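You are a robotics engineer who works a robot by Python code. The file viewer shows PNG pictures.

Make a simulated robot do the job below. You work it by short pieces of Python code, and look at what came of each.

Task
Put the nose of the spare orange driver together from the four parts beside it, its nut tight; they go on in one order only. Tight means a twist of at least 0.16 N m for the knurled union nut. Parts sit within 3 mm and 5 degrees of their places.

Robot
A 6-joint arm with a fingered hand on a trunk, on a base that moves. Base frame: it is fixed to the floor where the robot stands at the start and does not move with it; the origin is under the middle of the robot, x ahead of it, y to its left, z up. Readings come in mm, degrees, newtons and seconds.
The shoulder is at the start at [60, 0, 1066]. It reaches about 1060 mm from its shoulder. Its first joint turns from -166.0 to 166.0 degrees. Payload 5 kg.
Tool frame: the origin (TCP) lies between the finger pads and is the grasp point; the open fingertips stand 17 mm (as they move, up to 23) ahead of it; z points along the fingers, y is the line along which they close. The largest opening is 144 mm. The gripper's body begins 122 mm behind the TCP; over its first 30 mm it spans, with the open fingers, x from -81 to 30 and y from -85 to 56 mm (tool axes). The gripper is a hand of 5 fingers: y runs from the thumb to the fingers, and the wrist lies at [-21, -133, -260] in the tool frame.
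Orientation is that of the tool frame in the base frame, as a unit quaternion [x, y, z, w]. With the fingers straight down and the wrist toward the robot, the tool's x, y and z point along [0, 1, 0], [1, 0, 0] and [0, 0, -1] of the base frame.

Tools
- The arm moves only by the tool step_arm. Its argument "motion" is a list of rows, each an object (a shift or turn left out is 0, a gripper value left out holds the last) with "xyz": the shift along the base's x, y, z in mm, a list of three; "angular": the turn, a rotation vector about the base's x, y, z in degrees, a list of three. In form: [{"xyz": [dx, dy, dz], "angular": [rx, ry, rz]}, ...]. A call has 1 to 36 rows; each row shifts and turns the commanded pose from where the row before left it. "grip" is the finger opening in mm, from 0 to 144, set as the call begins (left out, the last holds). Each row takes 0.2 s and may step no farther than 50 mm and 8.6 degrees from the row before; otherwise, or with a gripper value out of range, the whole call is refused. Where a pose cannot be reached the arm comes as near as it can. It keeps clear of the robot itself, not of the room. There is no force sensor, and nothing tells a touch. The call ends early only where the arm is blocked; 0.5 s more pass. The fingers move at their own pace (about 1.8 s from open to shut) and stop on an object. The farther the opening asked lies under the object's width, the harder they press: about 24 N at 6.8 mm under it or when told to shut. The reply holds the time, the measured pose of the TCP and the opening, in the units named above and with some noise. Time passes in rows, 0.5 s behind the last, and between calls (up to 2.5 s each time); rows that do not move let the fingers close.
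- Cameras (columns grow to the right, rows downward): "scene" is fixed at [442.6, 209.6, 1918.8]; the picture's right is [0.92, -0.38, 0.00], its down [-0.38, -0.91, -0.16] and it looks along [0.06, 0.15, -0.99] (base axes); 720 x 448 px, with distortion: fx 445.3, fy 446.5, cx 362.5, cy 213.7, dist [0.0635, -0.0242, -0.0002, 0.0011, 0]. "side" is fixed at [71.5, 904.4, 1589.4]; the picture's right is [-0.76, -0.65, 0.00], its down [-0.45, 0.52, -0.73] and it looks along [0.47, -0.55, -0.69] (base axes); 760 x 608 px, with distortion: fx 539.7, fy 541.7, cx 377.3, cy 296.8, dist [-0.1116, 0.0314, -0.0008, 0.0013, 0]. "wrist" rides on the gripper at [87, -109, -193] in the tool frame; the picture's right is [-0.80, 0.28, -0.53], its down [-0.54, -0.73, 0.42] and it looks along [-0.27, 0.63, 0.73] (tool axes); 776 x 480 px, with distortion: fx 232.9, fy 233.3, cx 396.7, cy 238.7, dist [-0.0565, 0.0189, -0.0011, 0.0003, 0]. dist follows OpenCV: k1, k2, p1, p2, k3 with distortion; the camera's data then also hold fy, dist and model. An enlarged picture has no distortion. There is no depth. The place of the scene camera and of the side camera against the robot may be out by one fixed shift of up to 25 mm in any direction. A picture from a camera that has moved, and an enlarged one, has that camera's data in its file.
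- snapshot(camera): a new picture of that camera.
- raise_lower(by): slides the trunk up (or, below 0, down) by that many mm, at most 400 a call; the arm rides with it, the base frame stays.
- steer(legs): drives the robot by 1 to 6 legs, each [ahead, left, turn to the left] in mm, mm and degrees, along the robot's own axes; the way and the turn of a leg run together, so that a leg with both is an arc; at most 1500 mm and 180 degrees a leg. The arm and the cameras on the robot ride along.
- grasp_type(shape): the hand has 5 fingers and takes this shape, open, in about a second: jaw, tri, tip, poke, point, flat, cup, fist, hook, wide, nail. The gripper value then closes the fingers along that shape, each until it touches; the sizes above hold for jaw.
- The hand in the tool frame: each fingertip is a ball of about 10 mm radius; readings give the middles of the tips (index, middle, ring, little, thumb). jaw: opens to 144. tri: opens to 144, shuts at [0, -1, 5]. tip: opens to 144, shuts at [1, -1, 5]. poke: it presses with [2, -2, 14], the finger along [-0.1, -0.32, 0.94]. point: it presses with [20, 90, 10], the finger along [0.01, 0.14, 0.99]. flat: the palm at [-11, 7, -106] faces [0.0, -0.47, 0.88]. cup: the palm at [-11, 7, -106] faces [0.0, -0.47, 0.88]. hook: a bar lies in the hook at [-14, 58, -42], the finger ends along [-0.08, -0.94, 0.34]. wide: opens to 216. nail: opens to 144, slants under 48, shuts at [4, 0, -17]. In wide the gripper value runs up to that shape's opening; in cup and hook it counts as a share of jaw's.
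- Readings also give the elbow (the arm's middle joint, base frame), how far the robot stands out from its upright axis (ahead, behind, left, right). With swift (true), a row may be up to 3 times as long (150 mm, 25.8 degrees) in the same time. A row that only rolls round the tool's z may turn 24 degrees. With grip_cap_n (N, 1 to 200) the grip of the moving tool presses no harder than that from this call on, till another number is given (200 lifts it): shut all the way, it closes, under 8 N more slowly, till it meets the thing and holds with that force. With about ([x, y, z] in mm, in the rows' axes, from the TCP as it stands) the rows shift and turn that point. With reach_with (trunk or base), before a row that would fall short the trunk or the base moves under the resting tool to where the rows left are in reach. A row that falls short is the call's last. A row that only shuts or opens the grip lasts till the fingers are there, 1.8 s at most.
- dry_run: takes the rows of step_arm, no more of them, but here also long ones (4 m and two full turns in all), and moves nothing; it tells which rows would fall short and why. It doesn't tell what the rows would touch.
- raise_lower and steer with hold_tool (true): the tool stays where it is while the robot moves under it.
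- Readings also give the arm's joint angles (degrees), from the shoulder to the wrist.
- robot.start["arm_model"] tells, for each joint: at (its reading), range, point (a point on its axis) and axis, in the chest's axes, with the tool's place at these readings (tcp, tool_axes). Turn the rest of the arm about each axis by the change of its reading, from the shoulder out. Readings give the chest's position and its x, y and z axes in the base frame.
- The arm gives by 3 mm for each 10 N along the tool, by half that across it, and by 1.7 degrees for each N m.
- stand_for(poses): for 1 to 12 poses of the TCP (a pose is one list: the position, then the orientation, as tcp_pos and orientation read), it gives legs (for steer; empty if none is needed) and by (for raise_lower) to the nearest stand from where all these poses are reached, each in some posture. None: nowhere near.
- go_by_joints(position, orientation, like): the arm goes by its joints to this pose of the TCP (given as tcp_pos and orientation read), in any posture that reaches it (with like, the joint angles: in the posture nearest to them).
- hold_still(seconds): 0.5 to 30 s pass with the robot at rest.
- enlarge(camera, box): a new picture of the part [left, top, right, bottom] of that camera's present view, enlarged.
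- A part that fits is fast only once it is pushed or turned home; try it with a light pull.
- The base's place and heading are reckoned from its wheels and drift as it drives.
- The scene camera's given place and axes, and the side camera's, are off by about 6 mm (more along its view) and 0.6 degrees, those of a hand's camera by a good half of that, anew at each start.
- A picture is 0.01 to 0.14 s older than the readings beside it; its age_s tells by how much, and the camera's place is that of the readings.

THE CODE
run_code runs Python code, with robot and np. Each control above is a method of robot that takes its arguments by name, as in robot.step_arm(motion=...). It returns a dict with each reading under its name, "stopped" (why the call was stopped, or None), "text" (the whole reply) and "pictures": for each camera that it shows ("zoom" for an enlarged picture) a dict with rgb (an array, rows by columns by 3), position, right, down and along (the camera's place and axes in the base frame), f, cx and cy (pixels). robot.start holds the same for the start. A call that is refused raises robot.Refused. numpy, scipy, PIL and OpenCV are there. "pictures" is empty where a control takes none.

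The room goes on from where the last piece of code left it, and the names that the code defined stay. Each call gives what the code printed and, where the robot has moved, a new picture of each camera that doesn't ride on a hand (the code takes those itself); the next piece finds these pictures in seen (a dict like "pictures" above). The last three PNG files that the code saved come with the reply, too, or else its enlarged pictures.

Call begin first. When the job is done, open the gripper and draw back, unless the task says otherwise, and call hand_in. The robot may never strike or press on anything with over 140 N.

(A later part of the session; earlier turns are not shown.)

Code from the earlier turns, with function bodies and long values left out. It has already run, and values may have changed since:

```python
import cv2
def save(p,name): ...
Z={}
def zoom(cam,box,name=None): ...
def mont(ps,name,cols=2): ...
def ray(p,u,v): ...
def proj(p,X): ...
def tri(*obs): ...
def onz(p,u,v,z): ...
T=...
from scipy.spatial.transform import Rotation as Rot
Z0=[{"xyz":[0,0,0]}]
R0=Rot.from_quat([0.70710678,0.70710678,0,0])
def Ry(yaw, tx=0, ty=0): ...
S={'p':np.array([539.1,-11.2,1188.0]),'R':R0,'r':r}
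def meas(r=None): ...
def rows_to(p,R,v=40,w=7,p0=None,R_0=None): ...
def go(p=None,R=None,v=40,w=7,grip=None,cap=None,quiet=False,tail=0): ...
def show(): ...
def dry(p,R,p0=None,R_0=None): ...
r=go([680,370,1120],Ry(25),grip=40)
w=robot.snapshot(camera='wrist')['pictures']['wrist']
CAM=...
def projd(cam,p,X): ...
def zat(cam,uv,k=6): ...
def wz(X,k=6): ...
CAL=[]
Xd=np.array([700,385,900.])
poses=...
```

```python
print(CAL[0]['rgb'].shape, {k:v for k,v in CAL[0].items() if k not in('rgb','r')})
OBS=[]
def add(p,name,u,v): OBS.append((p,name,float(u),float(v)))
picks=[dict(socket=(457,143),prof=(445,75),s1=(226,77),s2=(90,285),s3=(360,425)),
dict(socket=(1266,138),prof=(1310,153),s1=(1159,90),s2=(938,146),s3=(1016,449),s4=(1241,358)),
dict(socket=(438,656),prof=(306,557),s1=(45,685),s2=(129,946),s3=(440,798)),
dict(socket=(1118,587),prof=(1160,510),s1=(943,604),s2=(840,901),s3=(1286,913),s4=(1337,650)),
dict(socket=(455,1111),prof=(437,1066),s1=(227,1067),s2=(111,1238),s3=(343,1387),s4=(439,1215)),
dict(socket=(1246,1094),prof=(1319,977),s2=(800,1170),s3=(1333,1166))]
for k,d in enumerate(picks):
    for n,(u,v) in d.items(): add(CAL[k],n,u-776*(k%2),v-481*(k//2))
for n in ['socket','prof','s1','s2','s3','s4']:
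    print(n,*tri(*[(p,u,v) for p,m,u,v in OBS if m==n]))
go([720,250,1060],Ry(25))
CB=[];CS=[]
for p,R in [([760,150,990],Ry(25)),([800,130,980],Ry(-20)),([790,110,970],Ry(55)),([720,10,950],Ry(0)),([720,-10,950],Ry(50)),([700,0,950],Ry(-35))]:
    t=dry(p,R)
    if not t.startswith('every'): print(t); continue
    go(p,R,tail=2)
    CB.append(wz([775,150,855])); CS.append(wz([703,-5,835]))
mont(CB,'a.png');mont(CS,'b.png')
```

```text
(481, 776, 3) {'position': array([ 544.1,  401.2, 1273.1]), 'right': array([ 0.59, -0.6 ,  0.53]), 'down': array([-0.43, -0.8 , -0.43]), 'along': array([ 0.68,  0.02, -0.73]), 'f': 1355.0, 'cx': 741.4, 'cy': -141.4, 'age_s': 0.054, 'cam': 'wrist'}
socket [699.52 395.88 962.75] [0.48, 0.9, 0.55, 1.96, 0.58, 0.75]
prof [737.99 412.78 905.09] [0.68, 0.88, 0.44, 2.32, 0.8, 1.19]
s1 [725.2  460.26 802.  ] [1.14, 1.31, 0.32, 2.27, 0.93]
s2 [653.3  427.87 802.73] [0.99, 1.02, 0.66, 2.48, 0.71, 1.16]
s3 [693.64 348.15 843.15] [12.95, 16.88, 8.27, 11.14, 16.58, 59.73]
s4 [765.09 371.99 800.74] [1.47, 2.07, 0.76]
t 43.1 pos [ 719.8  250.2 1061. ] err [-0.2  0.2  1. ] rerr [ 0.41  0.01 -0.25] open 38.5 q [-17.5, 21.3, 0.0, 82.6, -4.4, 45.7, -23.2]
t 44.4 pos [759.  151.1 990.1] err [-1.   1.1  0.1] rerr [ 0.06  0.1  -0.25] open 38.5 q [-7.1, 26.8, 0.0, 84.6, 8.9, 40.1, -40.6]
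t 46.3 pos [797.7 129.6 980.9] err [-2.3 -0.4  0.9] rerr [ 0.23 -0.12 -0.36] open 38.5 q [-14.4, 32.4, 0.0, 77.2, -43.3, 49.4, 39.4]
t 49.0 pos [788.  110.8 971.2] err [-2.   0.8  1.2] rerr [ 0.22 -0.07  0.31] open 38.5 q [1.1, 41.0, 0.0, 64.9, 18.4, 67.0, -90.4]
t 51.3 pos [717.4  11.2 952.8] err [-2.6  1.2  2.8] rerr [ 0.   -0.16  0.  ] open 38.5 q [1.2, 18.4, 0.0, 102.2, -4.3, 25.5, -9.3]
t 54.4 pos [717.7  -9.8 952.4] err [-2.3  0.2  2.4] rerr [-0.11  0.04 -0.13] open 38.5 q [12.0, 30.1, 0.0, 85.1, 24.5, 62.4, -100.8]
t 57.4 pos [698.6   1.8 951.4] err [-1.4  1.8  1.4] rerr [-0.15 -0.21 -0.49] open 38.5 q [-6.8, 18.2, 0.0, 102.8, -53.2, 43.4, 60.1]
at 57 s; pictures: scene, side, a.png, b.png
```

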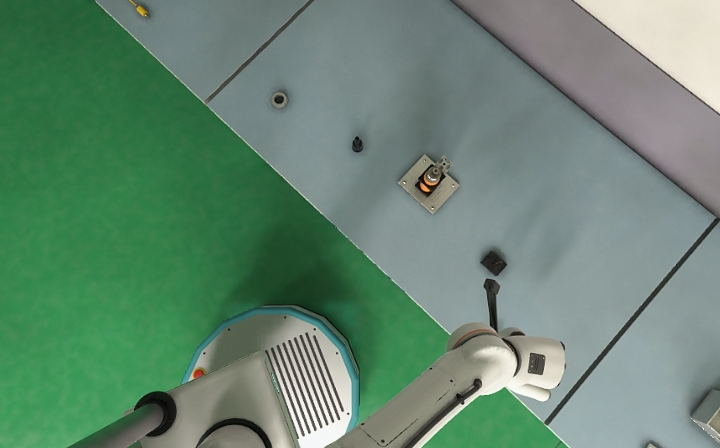

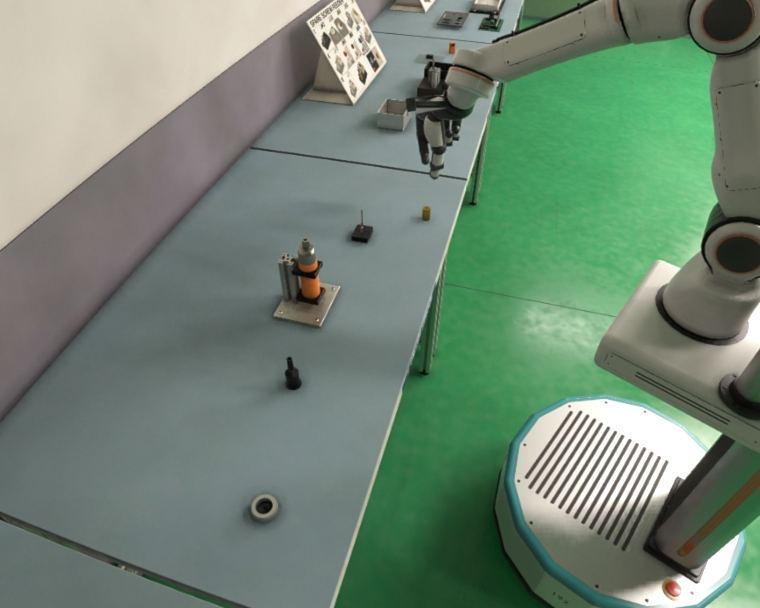

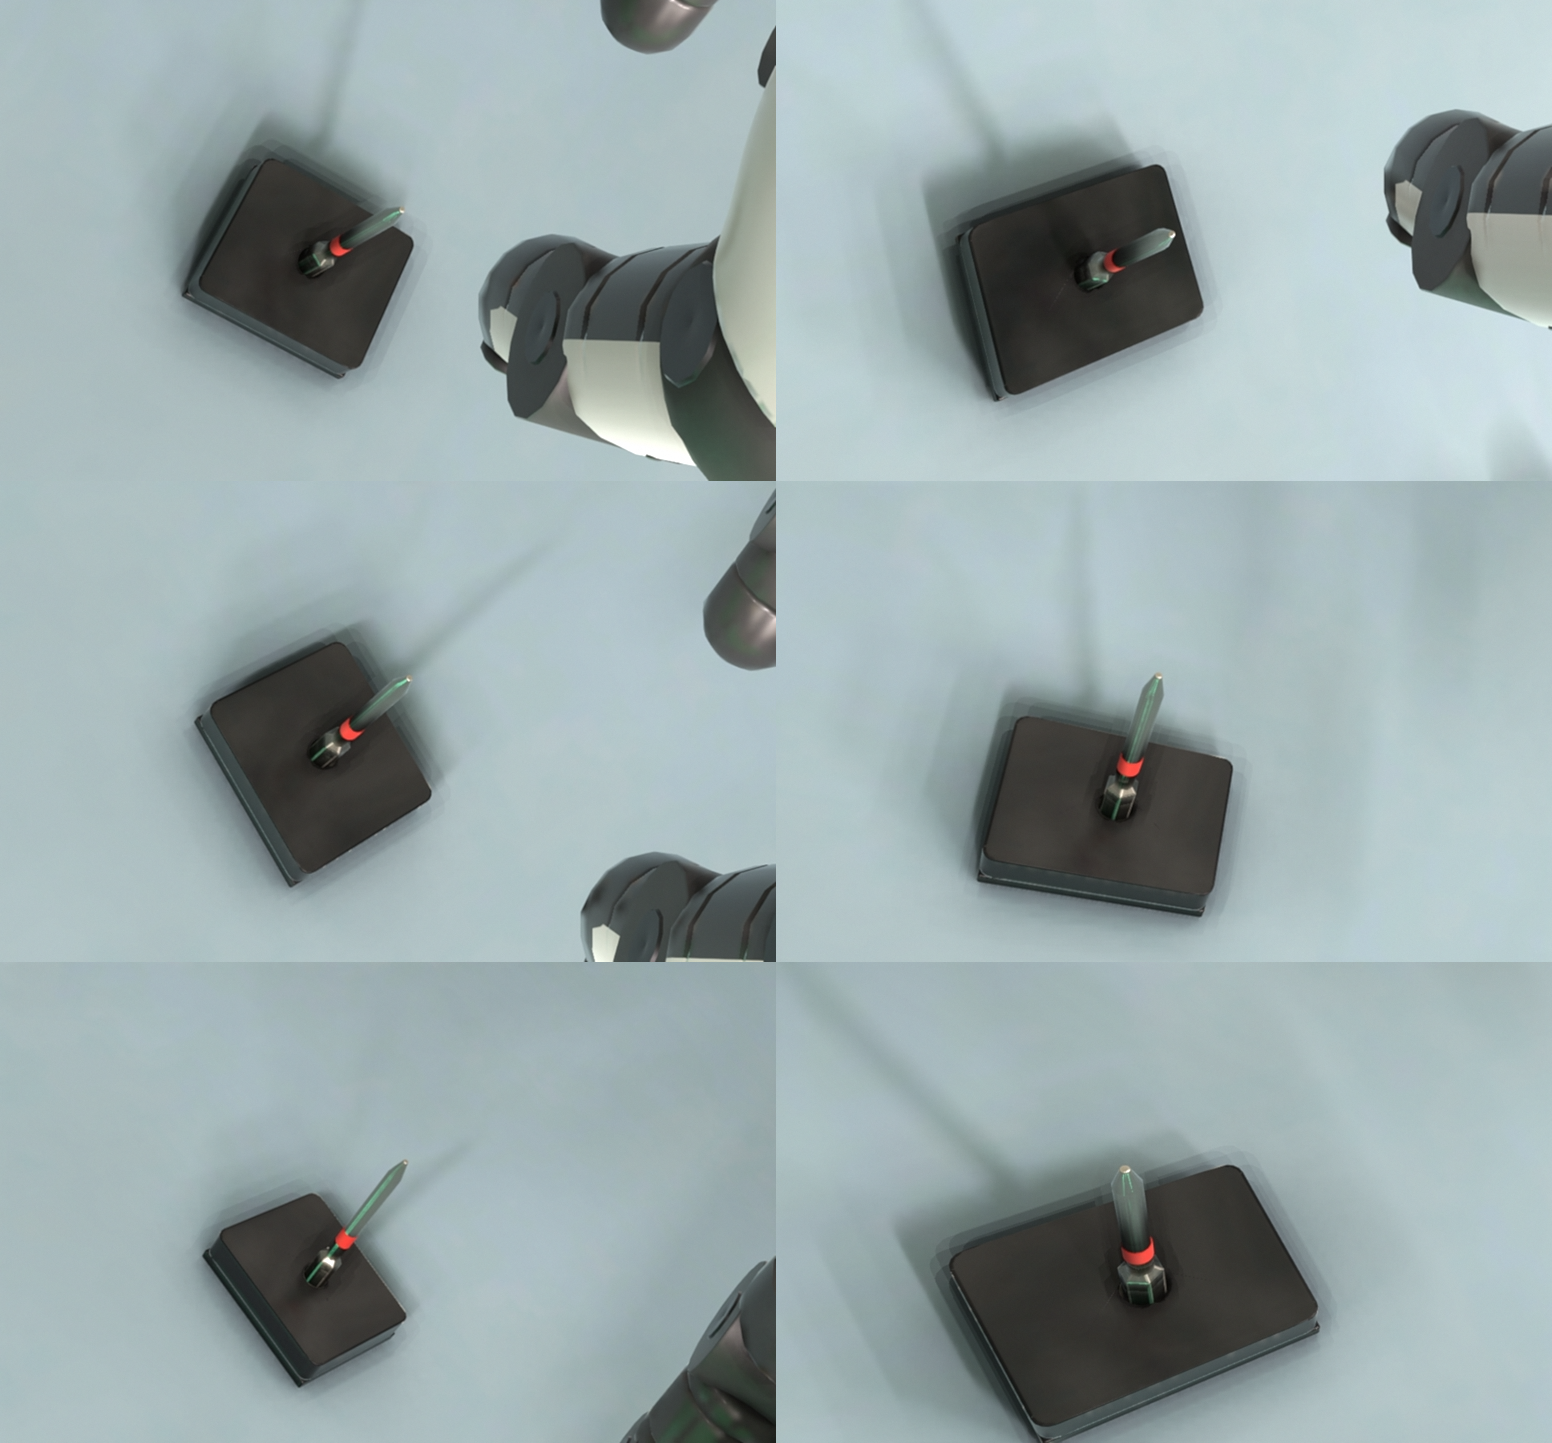

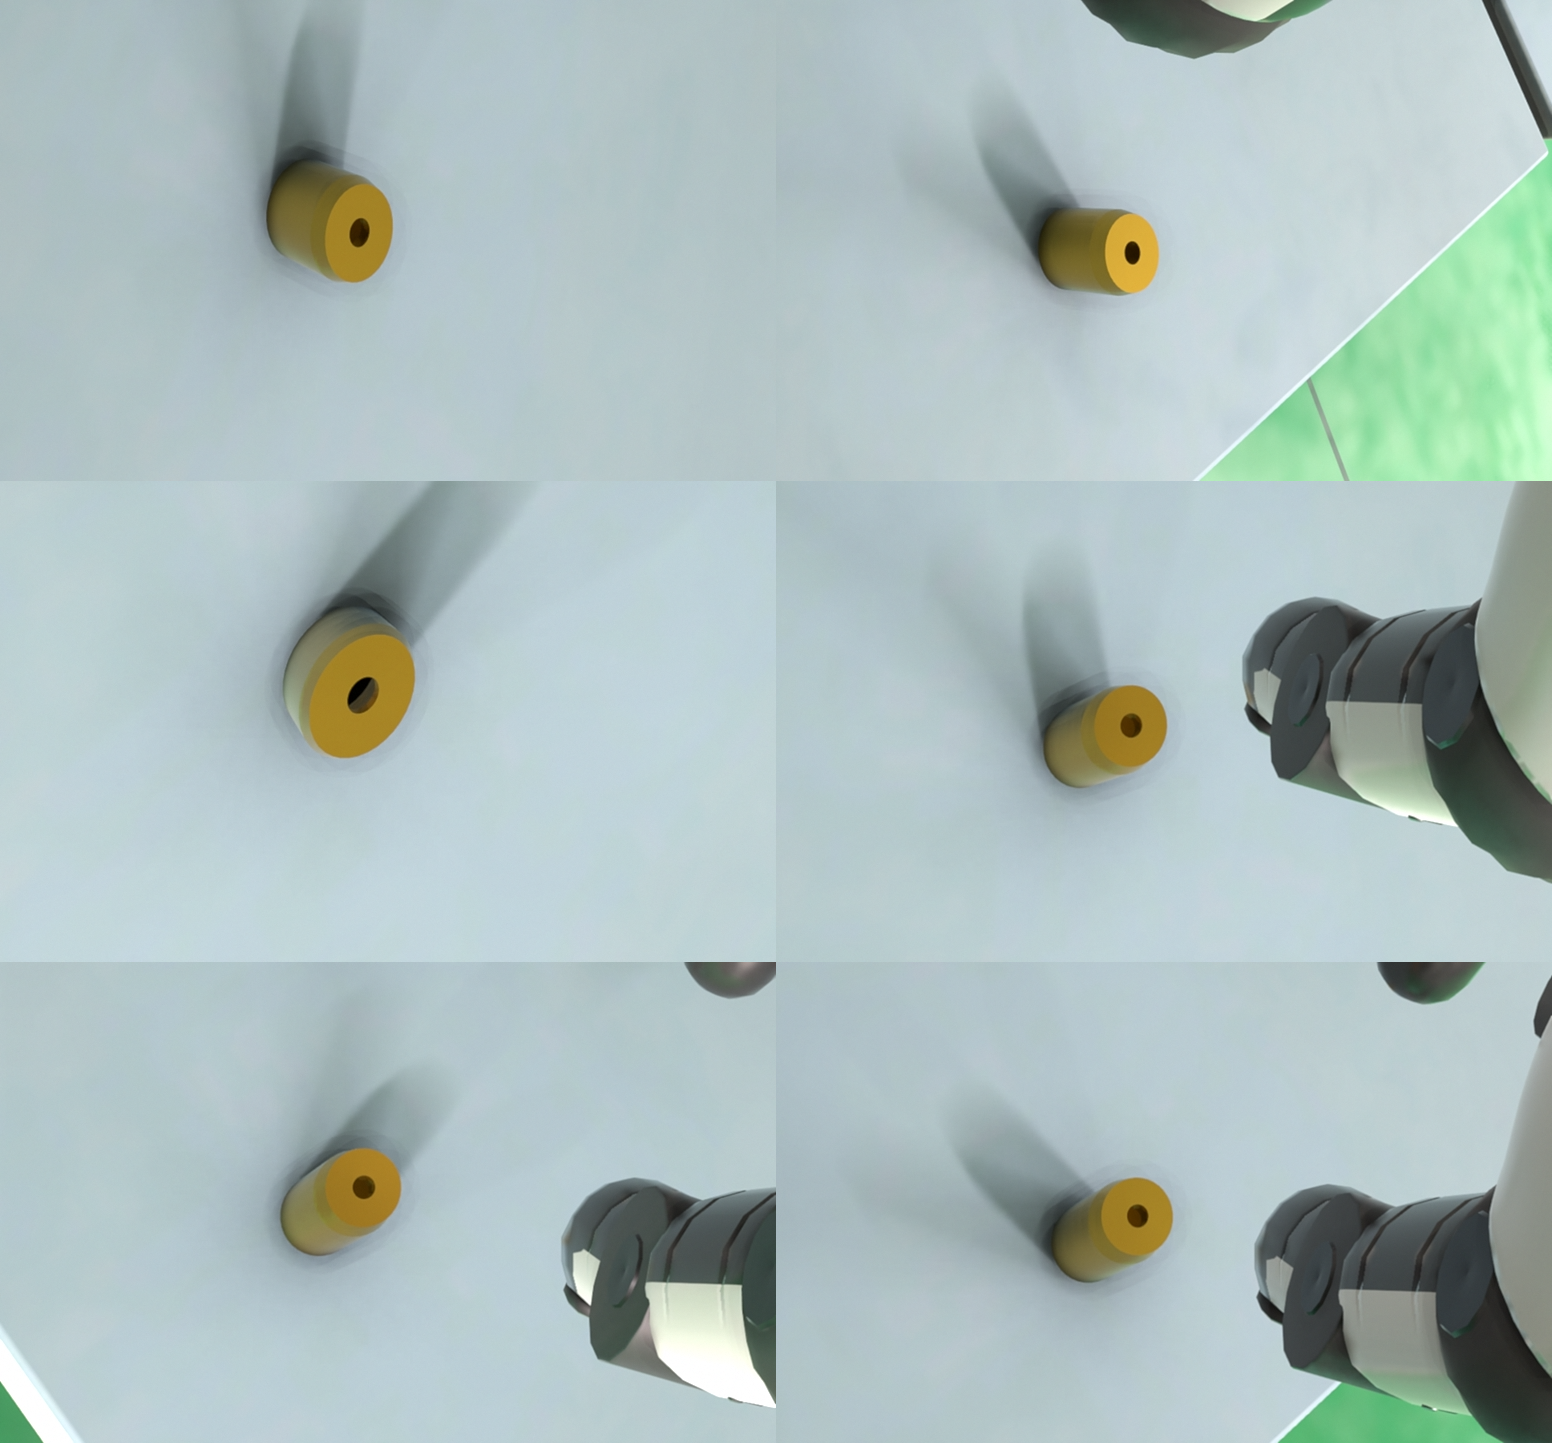

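```python
OBS=[(p,('s4' if (p is CAL[5] and n=='s3') else n),u,v) for p,n,u,v in OBS]
for k,(u,v) in enumerate([(402,210),(1172,232),(409,678),(1159,677),(405,1163),(1125,1169)]): add(CB[k],'bittip',u-776*(k%2),v-481*(k//2))
for k,(u,v) in enumerate([(359,232),(1132,252),(363,695),(1131,725),(364,1187),(1137,1216)]): add(CS[k],'ytop',u-776*(k%2),v-481*(k//2))
go([680,60,1080],Ry(25))
go([580,560,1080],Ry(40))
CN=[];CU=[]
for p,R in [([580,560,970],Ry(45)),([570,560,970],Ry(0)),([550,600,960],Ry(85)),([450,750,920],Ry(60)),([440,720,920],Ry(15)),([440,760,920],Ry(95))]:
    t=dry(p,R)
    if not t.startswith('every'): print(t); continue
    go(p,R,tail=2)
    CN.append(wz([580,563,830])); CU.append(wz([440,757,800]))
mont(CN,'a.png');mont(CU,'b.png')
```

```text
t 60.3 pos [ 680.2   61.3 1079. ] err [ 0.2  1.3 -1. ] rerr [ 0.1  -0.06 -0.09] open 38.5 q [1.7, 10.0, 0.0, 94.7, 9.8, 50.9, -52.4]
t 63.4 pos [ 578.   562.3 1080.6] err [-2.   2.3  0.6] rerr [-0.51 -0.01 -0.41] open 38.5 q [-47.1, 31.2, 0.0, 64.9, -21.1, 55.6, -4.7]
t 65.0 pos [577.9 562.1 968.2] err [-2.1  2.1 -1.8] rerr [-0.11  0.04 -0.18] open 38.5 q [-45.9, 34.0, 0.0, 76.6, -10.9, 37.6, -7.7]
t 67.0 pos [568.9 561.4 970.1] err [-1.1  1.4  0.1] rerr [ 0.16  0.16 -0.4 ] open 38.5 q [-55.1, 38.8, 0.0, 68.6, -54.4, 65.0, 54.6]
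t 70.2 pos [550.2 601.3 959.1] err [ 0.2  1.3 -0.9] rerr [-0.11  0.   -0.27] open 38.5 q [-43.0, 44.2, 0.0, 61.1, 16.1, 58.2, -72.8]
t 72.5 pos [451.5 752.7 920.8] err [1.5 2.7 0.8] rerr [-0.14 -0.08  0.09] open 38.5 q [-61.3, 52.5, 0.0, 52.4, -13.0, 44.2, -9.3]
t 74.5 pos [438.6 723.1 922.1] err [-1.4  3.1  2.1] rerr [ 0.02 -0.16 -0.46] open 38.5 q [-69.1, 53.0, 0.0, 51.5, -54.1, 67.3, 50.9]
t 77.8 pos [439.9 761.7 920.4] err [-0.1  1.7  0.4] rerr [ 0.    0.   -0.19] open 38.5 q [-56.7, 65.6, 0.0, 29.0, 7.7, 67.5, -65.4]
at 78 s; pictures: scene, side, a.png, b.png
```

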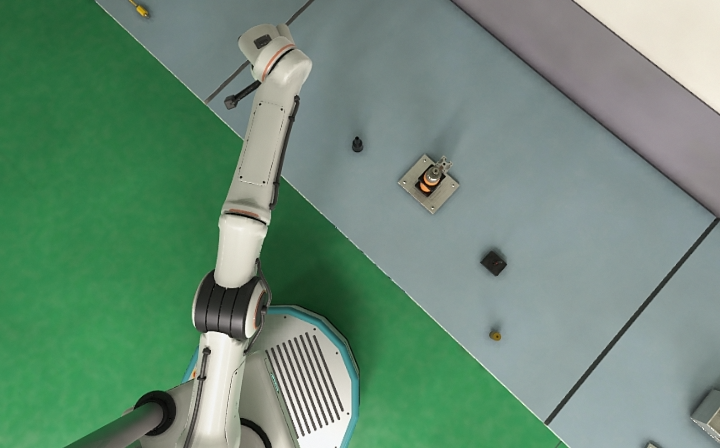

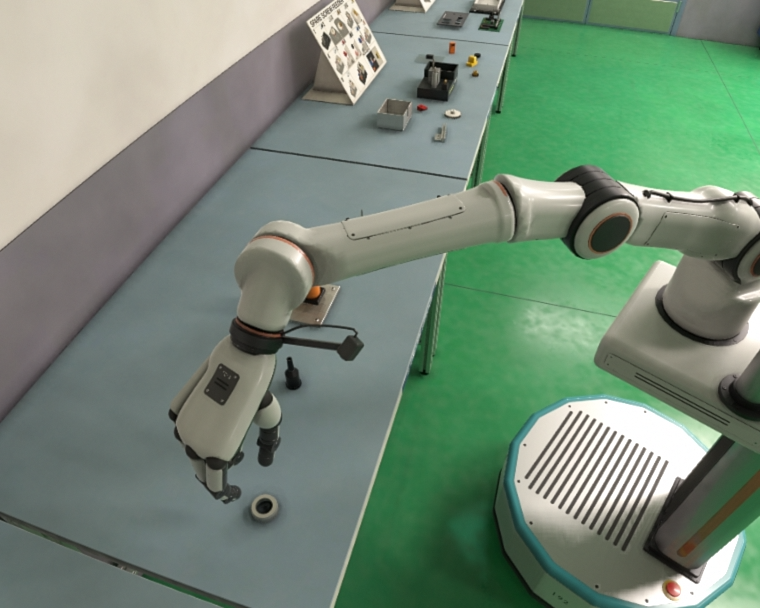

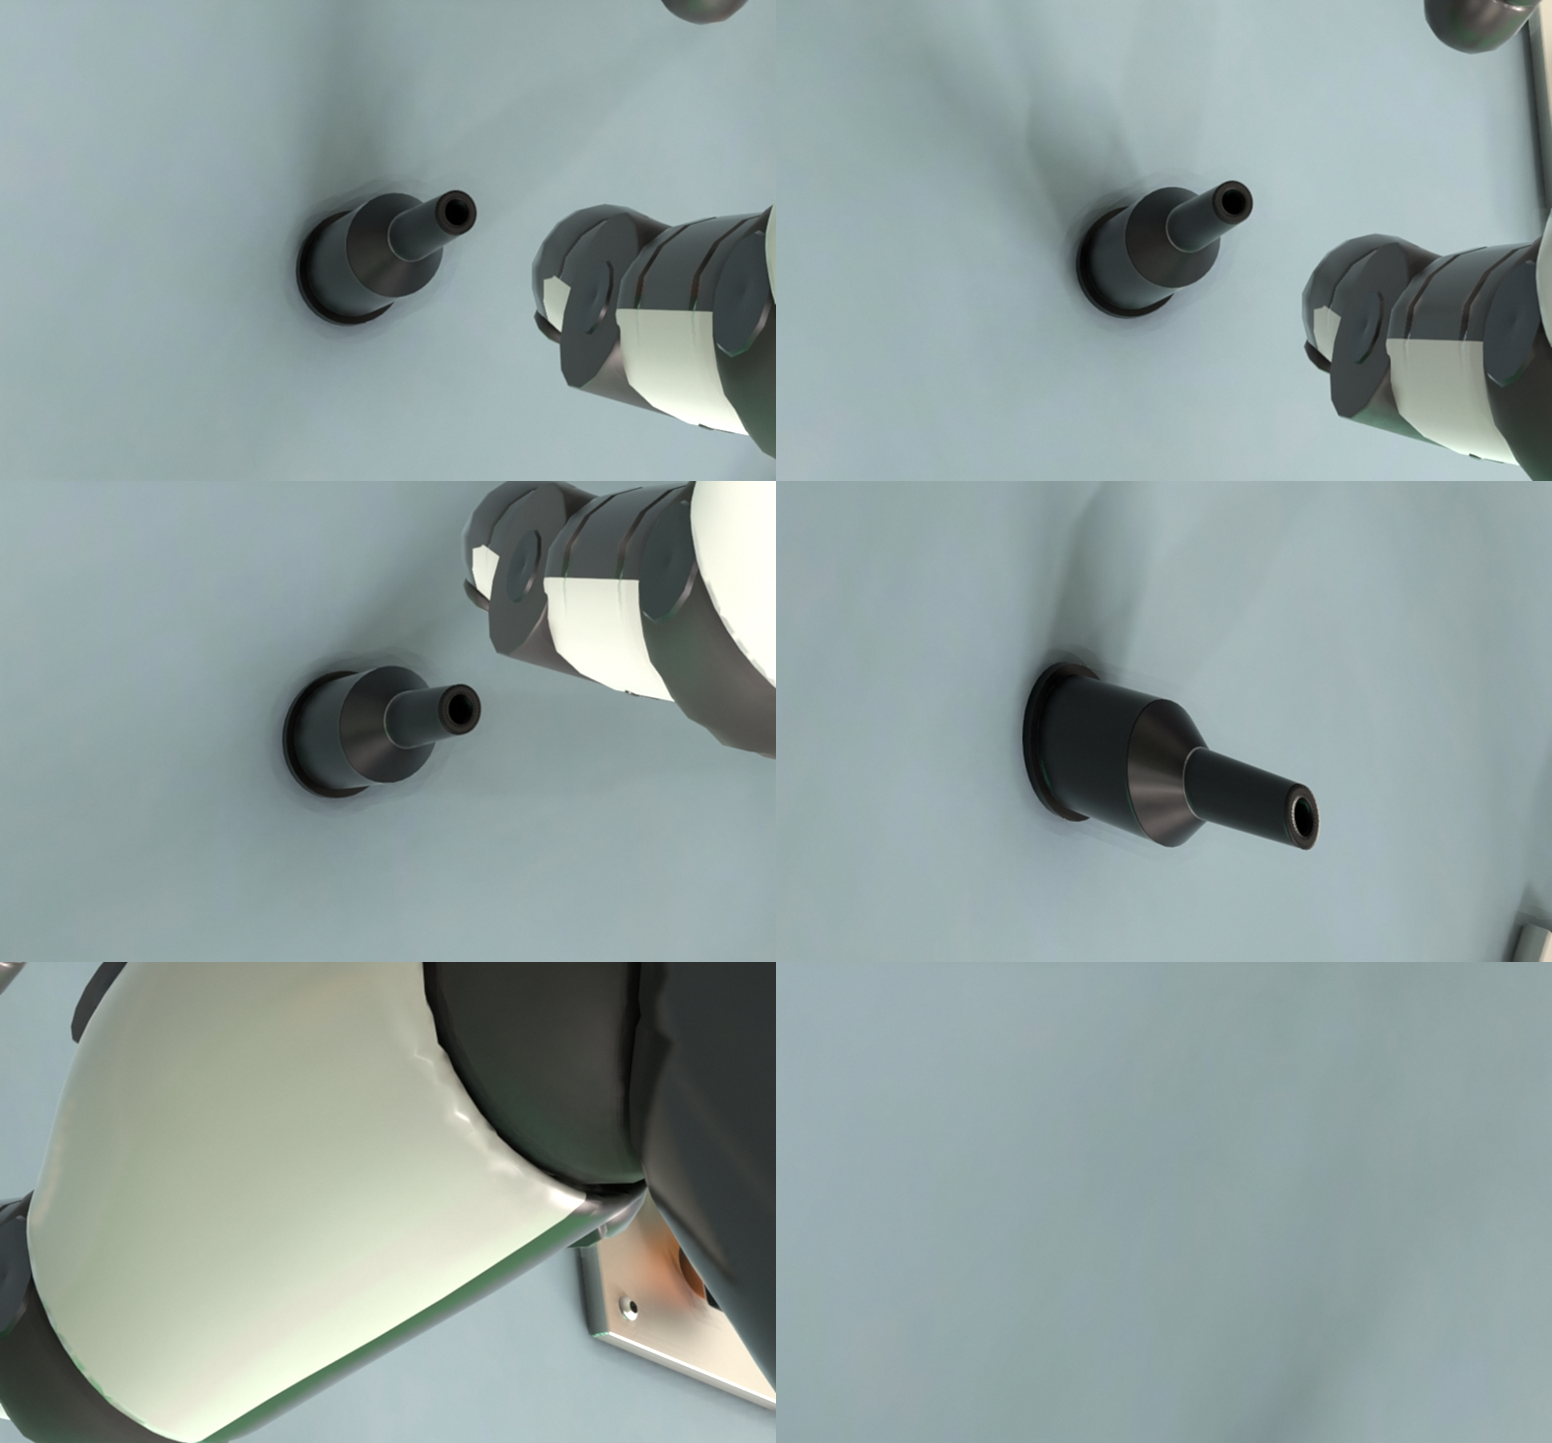

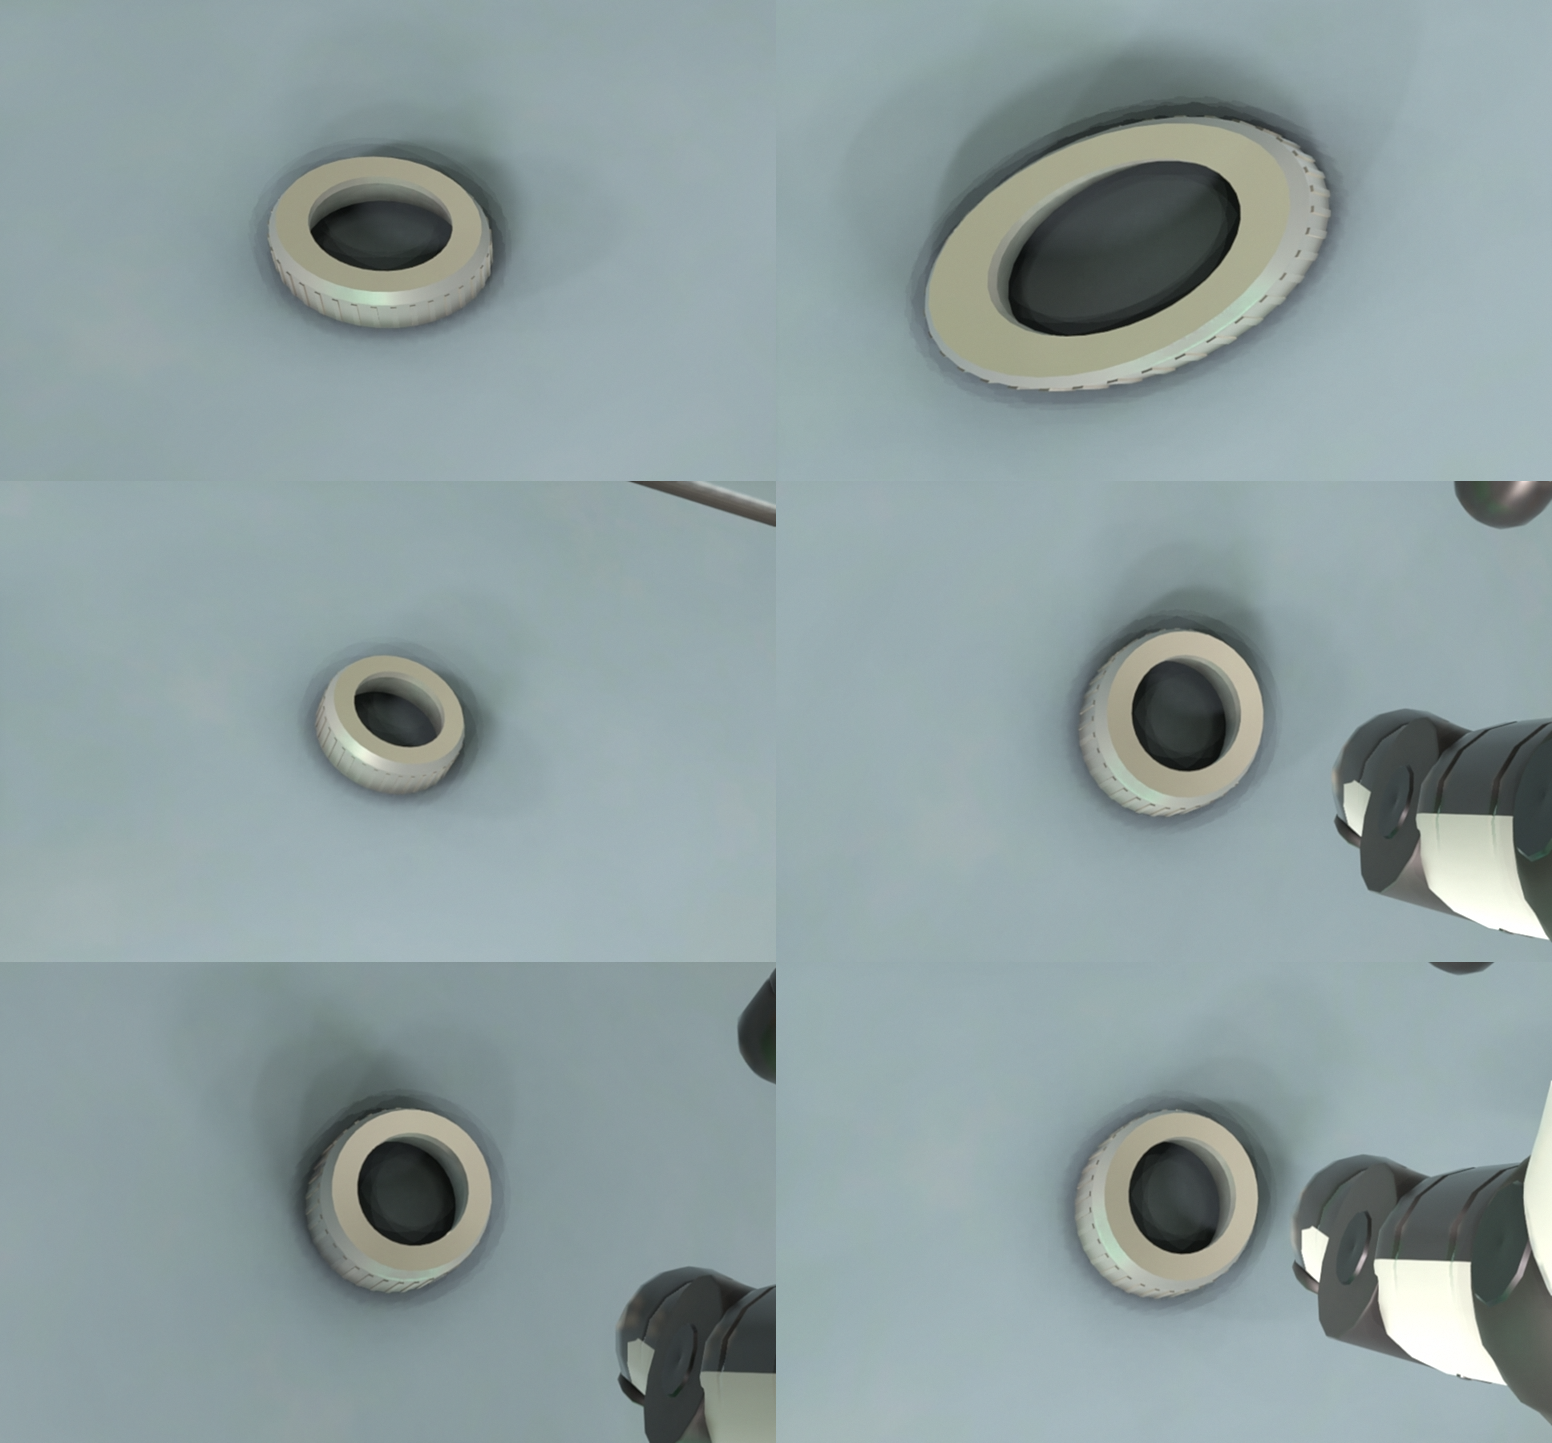

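```python
from scipy.optimize import least_squares
for k,(u,v) in enumerate([(456,212),(1233,202),(460,709),(1302,816)]): add(CN[k],'nosetop',u-776*(k%2),v-481*(k//2))
for k,(u,v) in enumerate([(380,223),(1113,247),(399,709),(1186,713),(413,1189),(1187,1196)]): add(CU[k],'nuttop',u-776*(k%2),v-481*(k//2))
for k,p in Z.items():
    p['cam']={'s':'side','t':'scene','w':'wrist'}[k[0]]
mp={'scr1':'s1','scr2':'s2','scr3':'s3'}
for k,v in T.items():
    if k=='bitbase': continue
    for p,u,vv in v: add(p,mp.get(k,k),u,vv)
add(Z['t_drv'],'s4',491,253)
def camR(p):
    M=np.array([p['right'],p['down'],p['along']]).T
    U,_,Vt=np.linalg.svd(M); return U@Vt
def corr(p,c,extra=None):
    R=camR(p); t=np.array(p['position'],float)+R@c[:3]; R2=R@Rot.from_rotvec(c[3:],degrees=True).as_matrix()
    if extra is not None:
        t=t+extra[:3]; R2=Rot.from_rotvec(extra[3:],degrees=True).as_matrix()@R2
    return t,R2
def pj(t,R,p,X):
    c=(np.array(X)-t)@R
    return np.stack([p['cx']+p['f']*c[...,0]/c[...,2],p['cy']+p['f']*c[...,1]/c[...,2]],-1)
def solve(OBS,sp=0.3,sr=0.08):
    names=sorted(set(n for _,n,_,_ in OBS))
    keys=sorted(set(tuple(p['position']) for p,_,_,_ in OBS if p['cam']=='wrist'))
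    X0=np.array([tri(*[(p,u,v) for p,m,u,v in OBS if m==n and p['cam']=='wrist'])[0] for n in names])
    x0=np.r_[np.zeros(18),X0.ravel(),np.zeros(6*len(keys))]
    ci={'wrist':0,'side':6,'scene':12}; n0=18+3*len(names)
    def f(x,split=False):
        res=[]
        for p,n,u,v in OBS:
            e=None
            if p['cam']=='wrist':
                j=keys.index(tuple(p['position'])); e=x[n0+6*j:n0+6*j+6]
            t,R=corr(p,x[ci[p['cam']]:ci[p['cam']]+6],e)
            i=names.index(n); res.append(pj(t,R,p,x[18+3*i:21+3*i])-[u,v])
        res=np.array(res)
        if split: return res
        E=x[n0:].reshape(-1,6)
        return np.r_[res.ravel()/0.8,x[:3]/3,x[3:6]/0.4,x[6:9]/20,x[9:12]/0.6,x[12:15]/20,x[15:18]/0.6,(E[:,:3]/sp).ravel(),(E[:,3:]/sr).ravel()]
    s=least_squares(f,x0)
    x=s.x
    C={k:x[i:i+6] for k,i in ci.items()}
    P={n:x[18+3*i:21+3*i] for i,n in enumerate(names)}
    return C,P,f(x,True),x[n0:].reshape(-1,6),s
C,P,res,E,s=solve(OBS)
print(C);
for k,v in P.items(): print(k,v)
print('cost',2*s.cost,len(s.fun)-len(s.x)); print('res',np.sqrt((res**2).mean()))
print(E)
for (p,n,u,v),e in zip(OBS,res):
    if np.abs(e).max()>1.2: print(p['cam'],n,e)
```

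```text
{'wrist': array([ 1.89,  0.15, -1.76,  0.27,  0.22,  0.17]), 'side': array([-19.64,   7.5 ,   3.77,  -0.09,   0.24,   0.01]), 'scene': array([ 10.01, -22.92,   2.99,  -0.26,  -0.27,   0.33])}
bittip [774.03 154.12 875.68]
nosetop [580.54 561.99 870.76]
nuttop [440.52 755.5  815.11]
prof [737.97 412.15 911.82]
s1 [725.76 459.11 810.22]
s2 [654.62 427.45 810.3 ]
s3 [693.51 339.96 810.87]
s4 [764.72 371.51 810.65]
socket [699.86 395.34 968.1 ]
ytop [700.42  -0.11 832.62]
cost 57.2062104108948 116
res 0.3619352802437363
[[ 0.16 -0.01  0.07 -0.01 -0.07  0.  ]
 [-0.04 -0.02  0.24 -0.04 -0.06 -0.  ]
 [-0.21 -0.01 -0.06 -0.01  0.08  0.03]
 [ 0.07  0.11  0.02  0.05 -0.03 -0.01]
 [ 0.13 -0.09  0.15 -0.01 -0.05  0.01]
 [ 0.05  0.13 -0.41  0.04 -0.01 -0.02]
 [-0.08  0.12 -0.04  0.01  0.    0.  ]
 [-0.06  0.05  0.01 -0.    0.11  0.02]
 [ 0.12  0.08  0.13  0.    0.    0.01]
 [ 0.14  0.06  0.09  0.04 -0.07 -0.  ]
 [ 0.08 -0.02  0.01  0.01 -0.03 -0.04]
 [ 0.16 -0.43  0.04 -0.04 -0.   -0.05]
 [-0.25  0.08 -0.16  0.07 -0.01  0.04]
 [-0.03 -0.    0.07 -0.02  0.01 -0.01]
 [-0.1  -0.03 -0.04  0.01  0.01 -0.01]
 [-0.02 -0.24 -0.11 -0.09  0.02 -0.04]
 [-0.1   0.13 -0.    0.04  0.04  0.03]
 [-0.01  0.08 -0.02  0.01  0.    0.05]]
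wrist socket [ 1.3  -0.12]
at 78 s; pictures: none, as the robot has not moved
```

```python
def fix(p,extra=None):
    t,R=corr(p,C[p['cam']],extra)
    q=dict(p); q['position']=t; q['right'],q['down'],q['along']=R.T; q['fixed']=True
    return q
def F(p): return p if p.get('fixed') else fix(p)
def rect_side(p,c,z0,z1,half=25,s=8):
    # picture of the vertical plane through c facing the camera; s px per mm
    p=F(p); c=np.array(c[:2],float); d=c-p['position'][:2]; d/=np.linalg.norm(d); e=np.array([d[1],-d[0]])
    a=np.arange(-half*s,half*s+1)/s; z=np.arange(z1*s,z0*s-1,-1)/s
    A,ZZ=np.meshgrid(a,z); X=np.dstack([c[0]+A*e[0],c[1]+A*e[1],ZZ])
    uv=proj(p,X.reshape(-1,3)).reshape(*A.shape,2).astype(np.float32)
    im=cv2.remap(p['rgb'],uv[...,0],uv[...,1],cv2.INTER_CUBIC)
    for zz in range(int(np.ceil(z0/5)*5),int(z1)+1,5):
        y=int((z1-zz)*s); cv2.line(im,(0,y),(12 if zz%10 else 22,y),(255,255,0),1)
        if zz%10==0: cv2.putText(im,str(zz),(24,y+4),0,0.4,(255,255,0),1)
    for aa in range(-half,half+1):
        x=int((aa+half)*s); cv2.line(im,(x,0),(x,5 if aa%5 else 12),(255,255,0),1)
    return im
def rect_top(p,c,z,half=10,s=25,gain=1):
    # plan view at height z: base x to the right, y up
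    p=F(p); a=np.arange(-half*s,half*s+1)/s
    A,B=np.meshgrid(a,-a); X=np.dstack([c[0]+A,c[1]+B,np.full_like(A,z)])
    uv=proj(p,X.reshape(-1,3)).reshape(*A.shape,2).astype(np.float32)
    im=cv2.remap(p['rgb'],uv[...,0],uv[...,1],cv2.INTER_CUBIC)
    if gain!=1: im=(255*(im/255.)**(1/gain)).astype(np.uint8)
    m=int(half*s); cv2.drawMarker(im,(m,m),(255,0,0),0,10,1)
    return im
def circ(c,r,z,n=72,ax=None):
    a=np.linspace(0,2*np.pi,n+1)
    return np.c_[c[0]+r*np.cos(a),c[1]+r*np.sin(a),np.full(n+1,z)]
def over(p,curves,cen=None,half=150,k=3,gain=1,dots=True):
    p=F(p)
    if cen is None: cen=np.mean([proj(p,c).mean(0) for c in curves],0)
    else: cen=proj(p,cen)
    M=np.array([[k,0,k*(half-cen[0])],[0,k,k*(half-cen[1])]],float)
    im=cv2.warpAffine(p['rgb'],M,(int(2*half*k),int(2*half*k)),flags=cv2.INTER_CUBIC)
    if gain!=1: im=(255*(im/255.)**(1/gain)).astype(np.uint8)
    cols=[(255,0,0),(0,255,0),(255,255,0),(0,255,255),(255,0,255),(80,80,255)]
    for i,c in enumerate(curves):
        uv=proj(p,c)*k+M[:,2]
        if dots:
            for q in uv: cv2.circle(im,tuple((q*16).astype(int)),16,cols[i%6],-1,cv2.LINE_AA,4)
        else: cv2.polylines(im,[(uv*16).astype(np.int32)],False,cols[i%6],1,cv2.LINE_AA,4)
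    return im
mont([rect_top(p,P['socket'],P['socket'][2],9,25) for p in CAL],'a.png',3)
mont([rect_side(Z['s_drv'],P['socket'],900,990,28,8),rect_side(Z['s_nose'],P['nosetop'],785,880,22,8),rect_side(Z['s_bit'],P['bittip'],785,880,15,8),rect_side(Z['s_y'],P['ytop'],785,880,18,8),rect_side(Z['s_nut'],P['nuttop'],770,840,28,8)],'b.png',5)
```

```text
at 78 s; pictures: a.png
```

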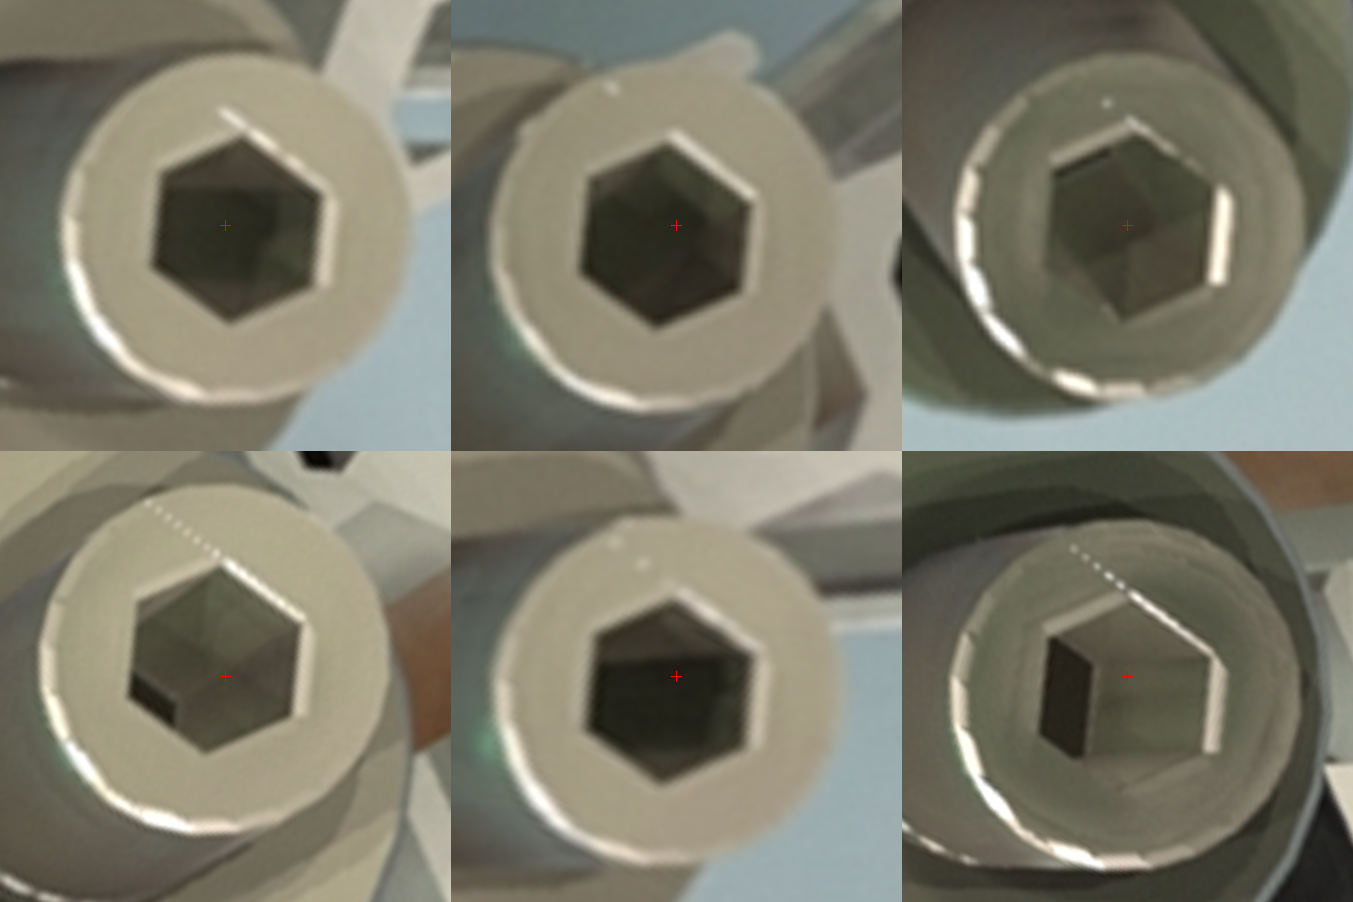

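View /workdir/runs/start0/b.png

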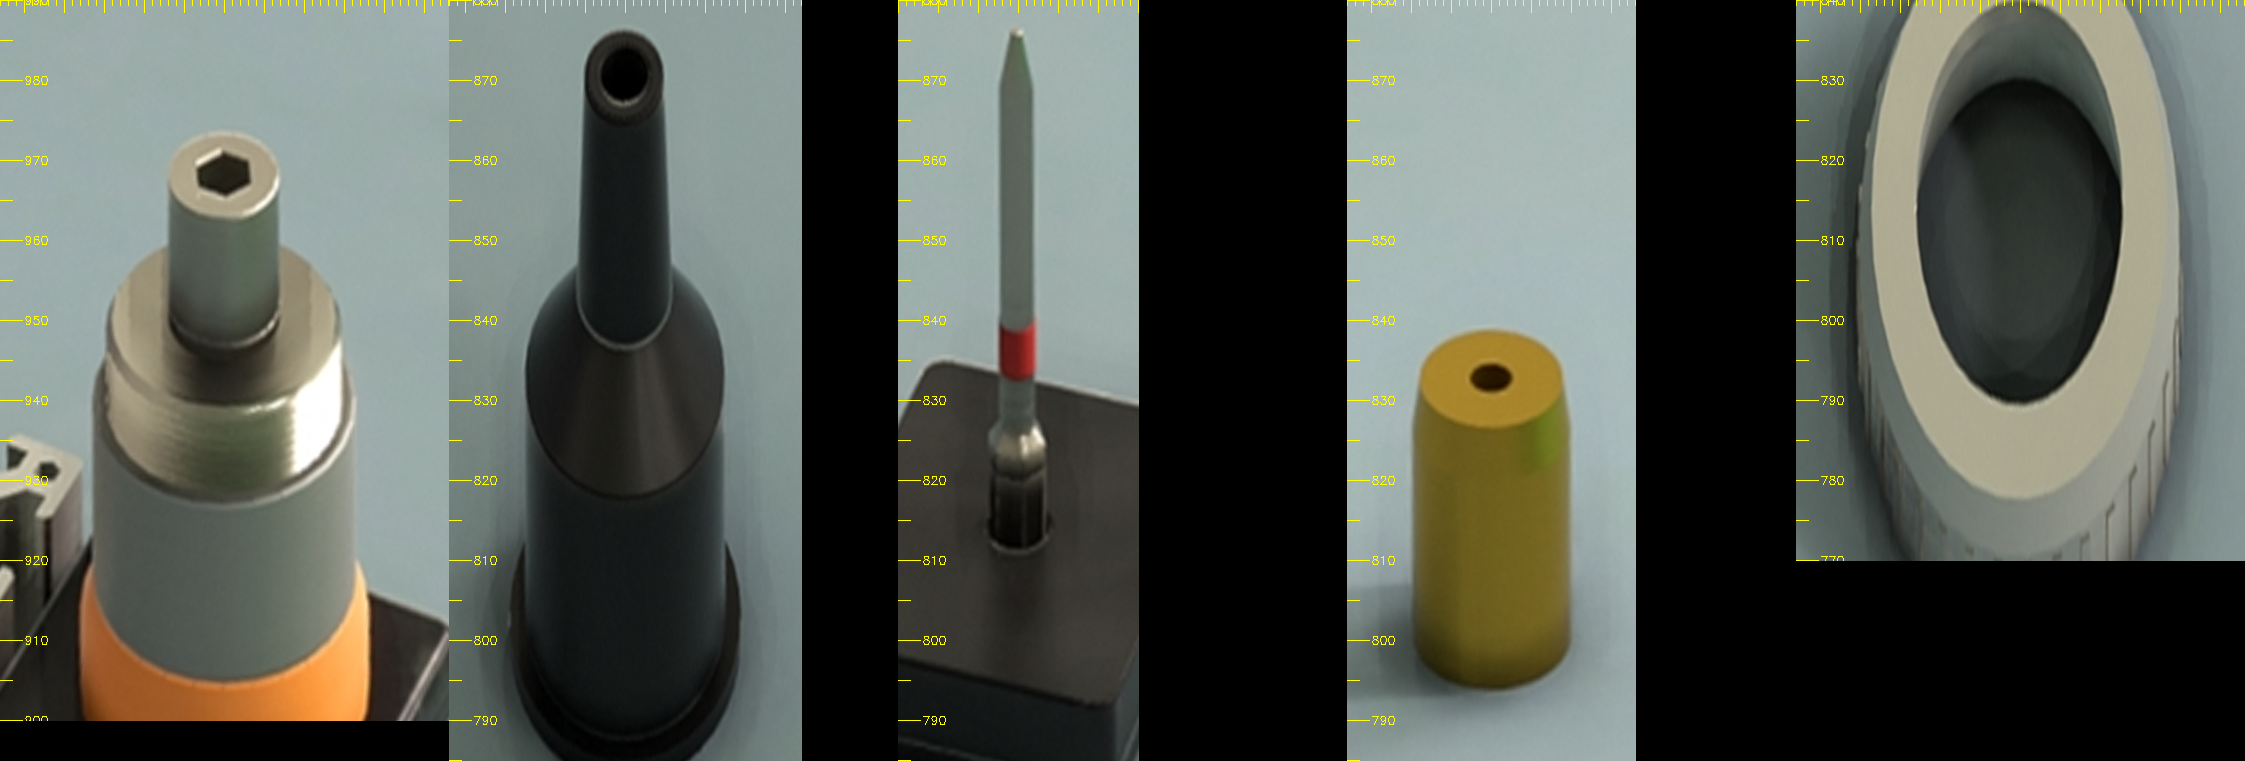

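```python
go([450,700,1080],Ry(50))
go([740,200,1080],Ry(25))
B=P['bittip']
def campos(p,R): return np.array(p)+R.apply([87,-109,-193])
CB2=[]
for p,R in [([790,100,900],Ry(25)),([750,90,900],Ry(-10)),([800,100,900],Ry(60))]:
    t=dry(p,R)
    if not t.startswith('every'): print(t); continue
    go([p[0],p[1],930],R); go(p,R,tail=2)
    CB2.append(wz([B[0],B[1],835]))
    go([p[0],p[1],930],R,quiet=True)
def gam(im,g): return (255*(im/255.)**(1/g)).astype(np.uint8)
ims=[]
for p in CB+CB2+[Z['s_bit']]:
    d=F(p)['position']-np.array([B[0],B[1],820]); az=np.degrees(np.arctan2(d[1],d[0])); el=np.degrees(np.arcsin(d[2]/np.linalg.norm(d)))
    im=gam(rect_side(p,B,803,835,7,20),1.8); cv2.putText(im,'%.1f %.0f'%(az,el),(100,620),0,0.7,(0,0,255),2); ims.append(im)
mont(ims,'a.png',5)
```

```text
t 79.6 pos [ 450.7  702.1 1082.4] err [0.7 2.1 2.4] rerr [ 0.22 -0.08 -0.13] open 38.5 q [-61.2, 39.0, 0.0, 52.7, -24.8, 60.5, -1.8]
t 83.2 pos [ 738.9  202.9 1077.3] err [-1.1  2.9 -2.7] rerr [0.06 0.1  0.  ] open 38.5 q [-12.5, 22.1, 0.0, 78.9, -2.1, 50.3, -31.2]
t 84.8 pos [789.4  99.3 931. ] err [-0.6 -0.7  1. ] rerr [0.06 0.1  0.  ] open 38.5 q [-2.2, 34.0, 0.0, 82.0, 16.9, 37.0, -50.8]
t 85.6 pos [786.7 101.5 901.2] err [-3.3  1.5  1.2] rerr [0.06 0.1  0.  ] open 38.5 q [-2.3, 35.7, 0.0, 83.8, 20.5, 33.3, -52.8]
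t 87.7 pos [750.1  93.2 930.3] err [0.1 3.2 0.3] rerr [ 0.18  0.15 -0.14] open 38.5 q [-9.6, 25.6, 0.0, 95.1, -34.7, 30.6, 32.7]
t 88.4 pos [748.4  93.5 900.9] err [-1.6  3.5  0.9] rerr [ 0.01  0.16 -0.07] open 38.5 q [-9.6, 27.7, 0.0, 96.5, -37.4, 27.1, 37.5]
t 92.2 pos [799.8 102.4 930.2] err [-0.2  2.4  0.2] rerr [ 0.11 -0.03 -0.13] open 38.5 q [2.1, 47.3, 0.0, 60.1, 19.1, 69.7, -97.3]
t 93.0 pos [799.  101.  901.2] err [-1.   1.   1.2] rerr [ 0.11 -0.03 -0.13] open 38.5 q [2.1, 48.7, 0.0, 62.0, 21.3, 66.7, -98.7]
at 94 s; pictures: scene, side, a.png
```

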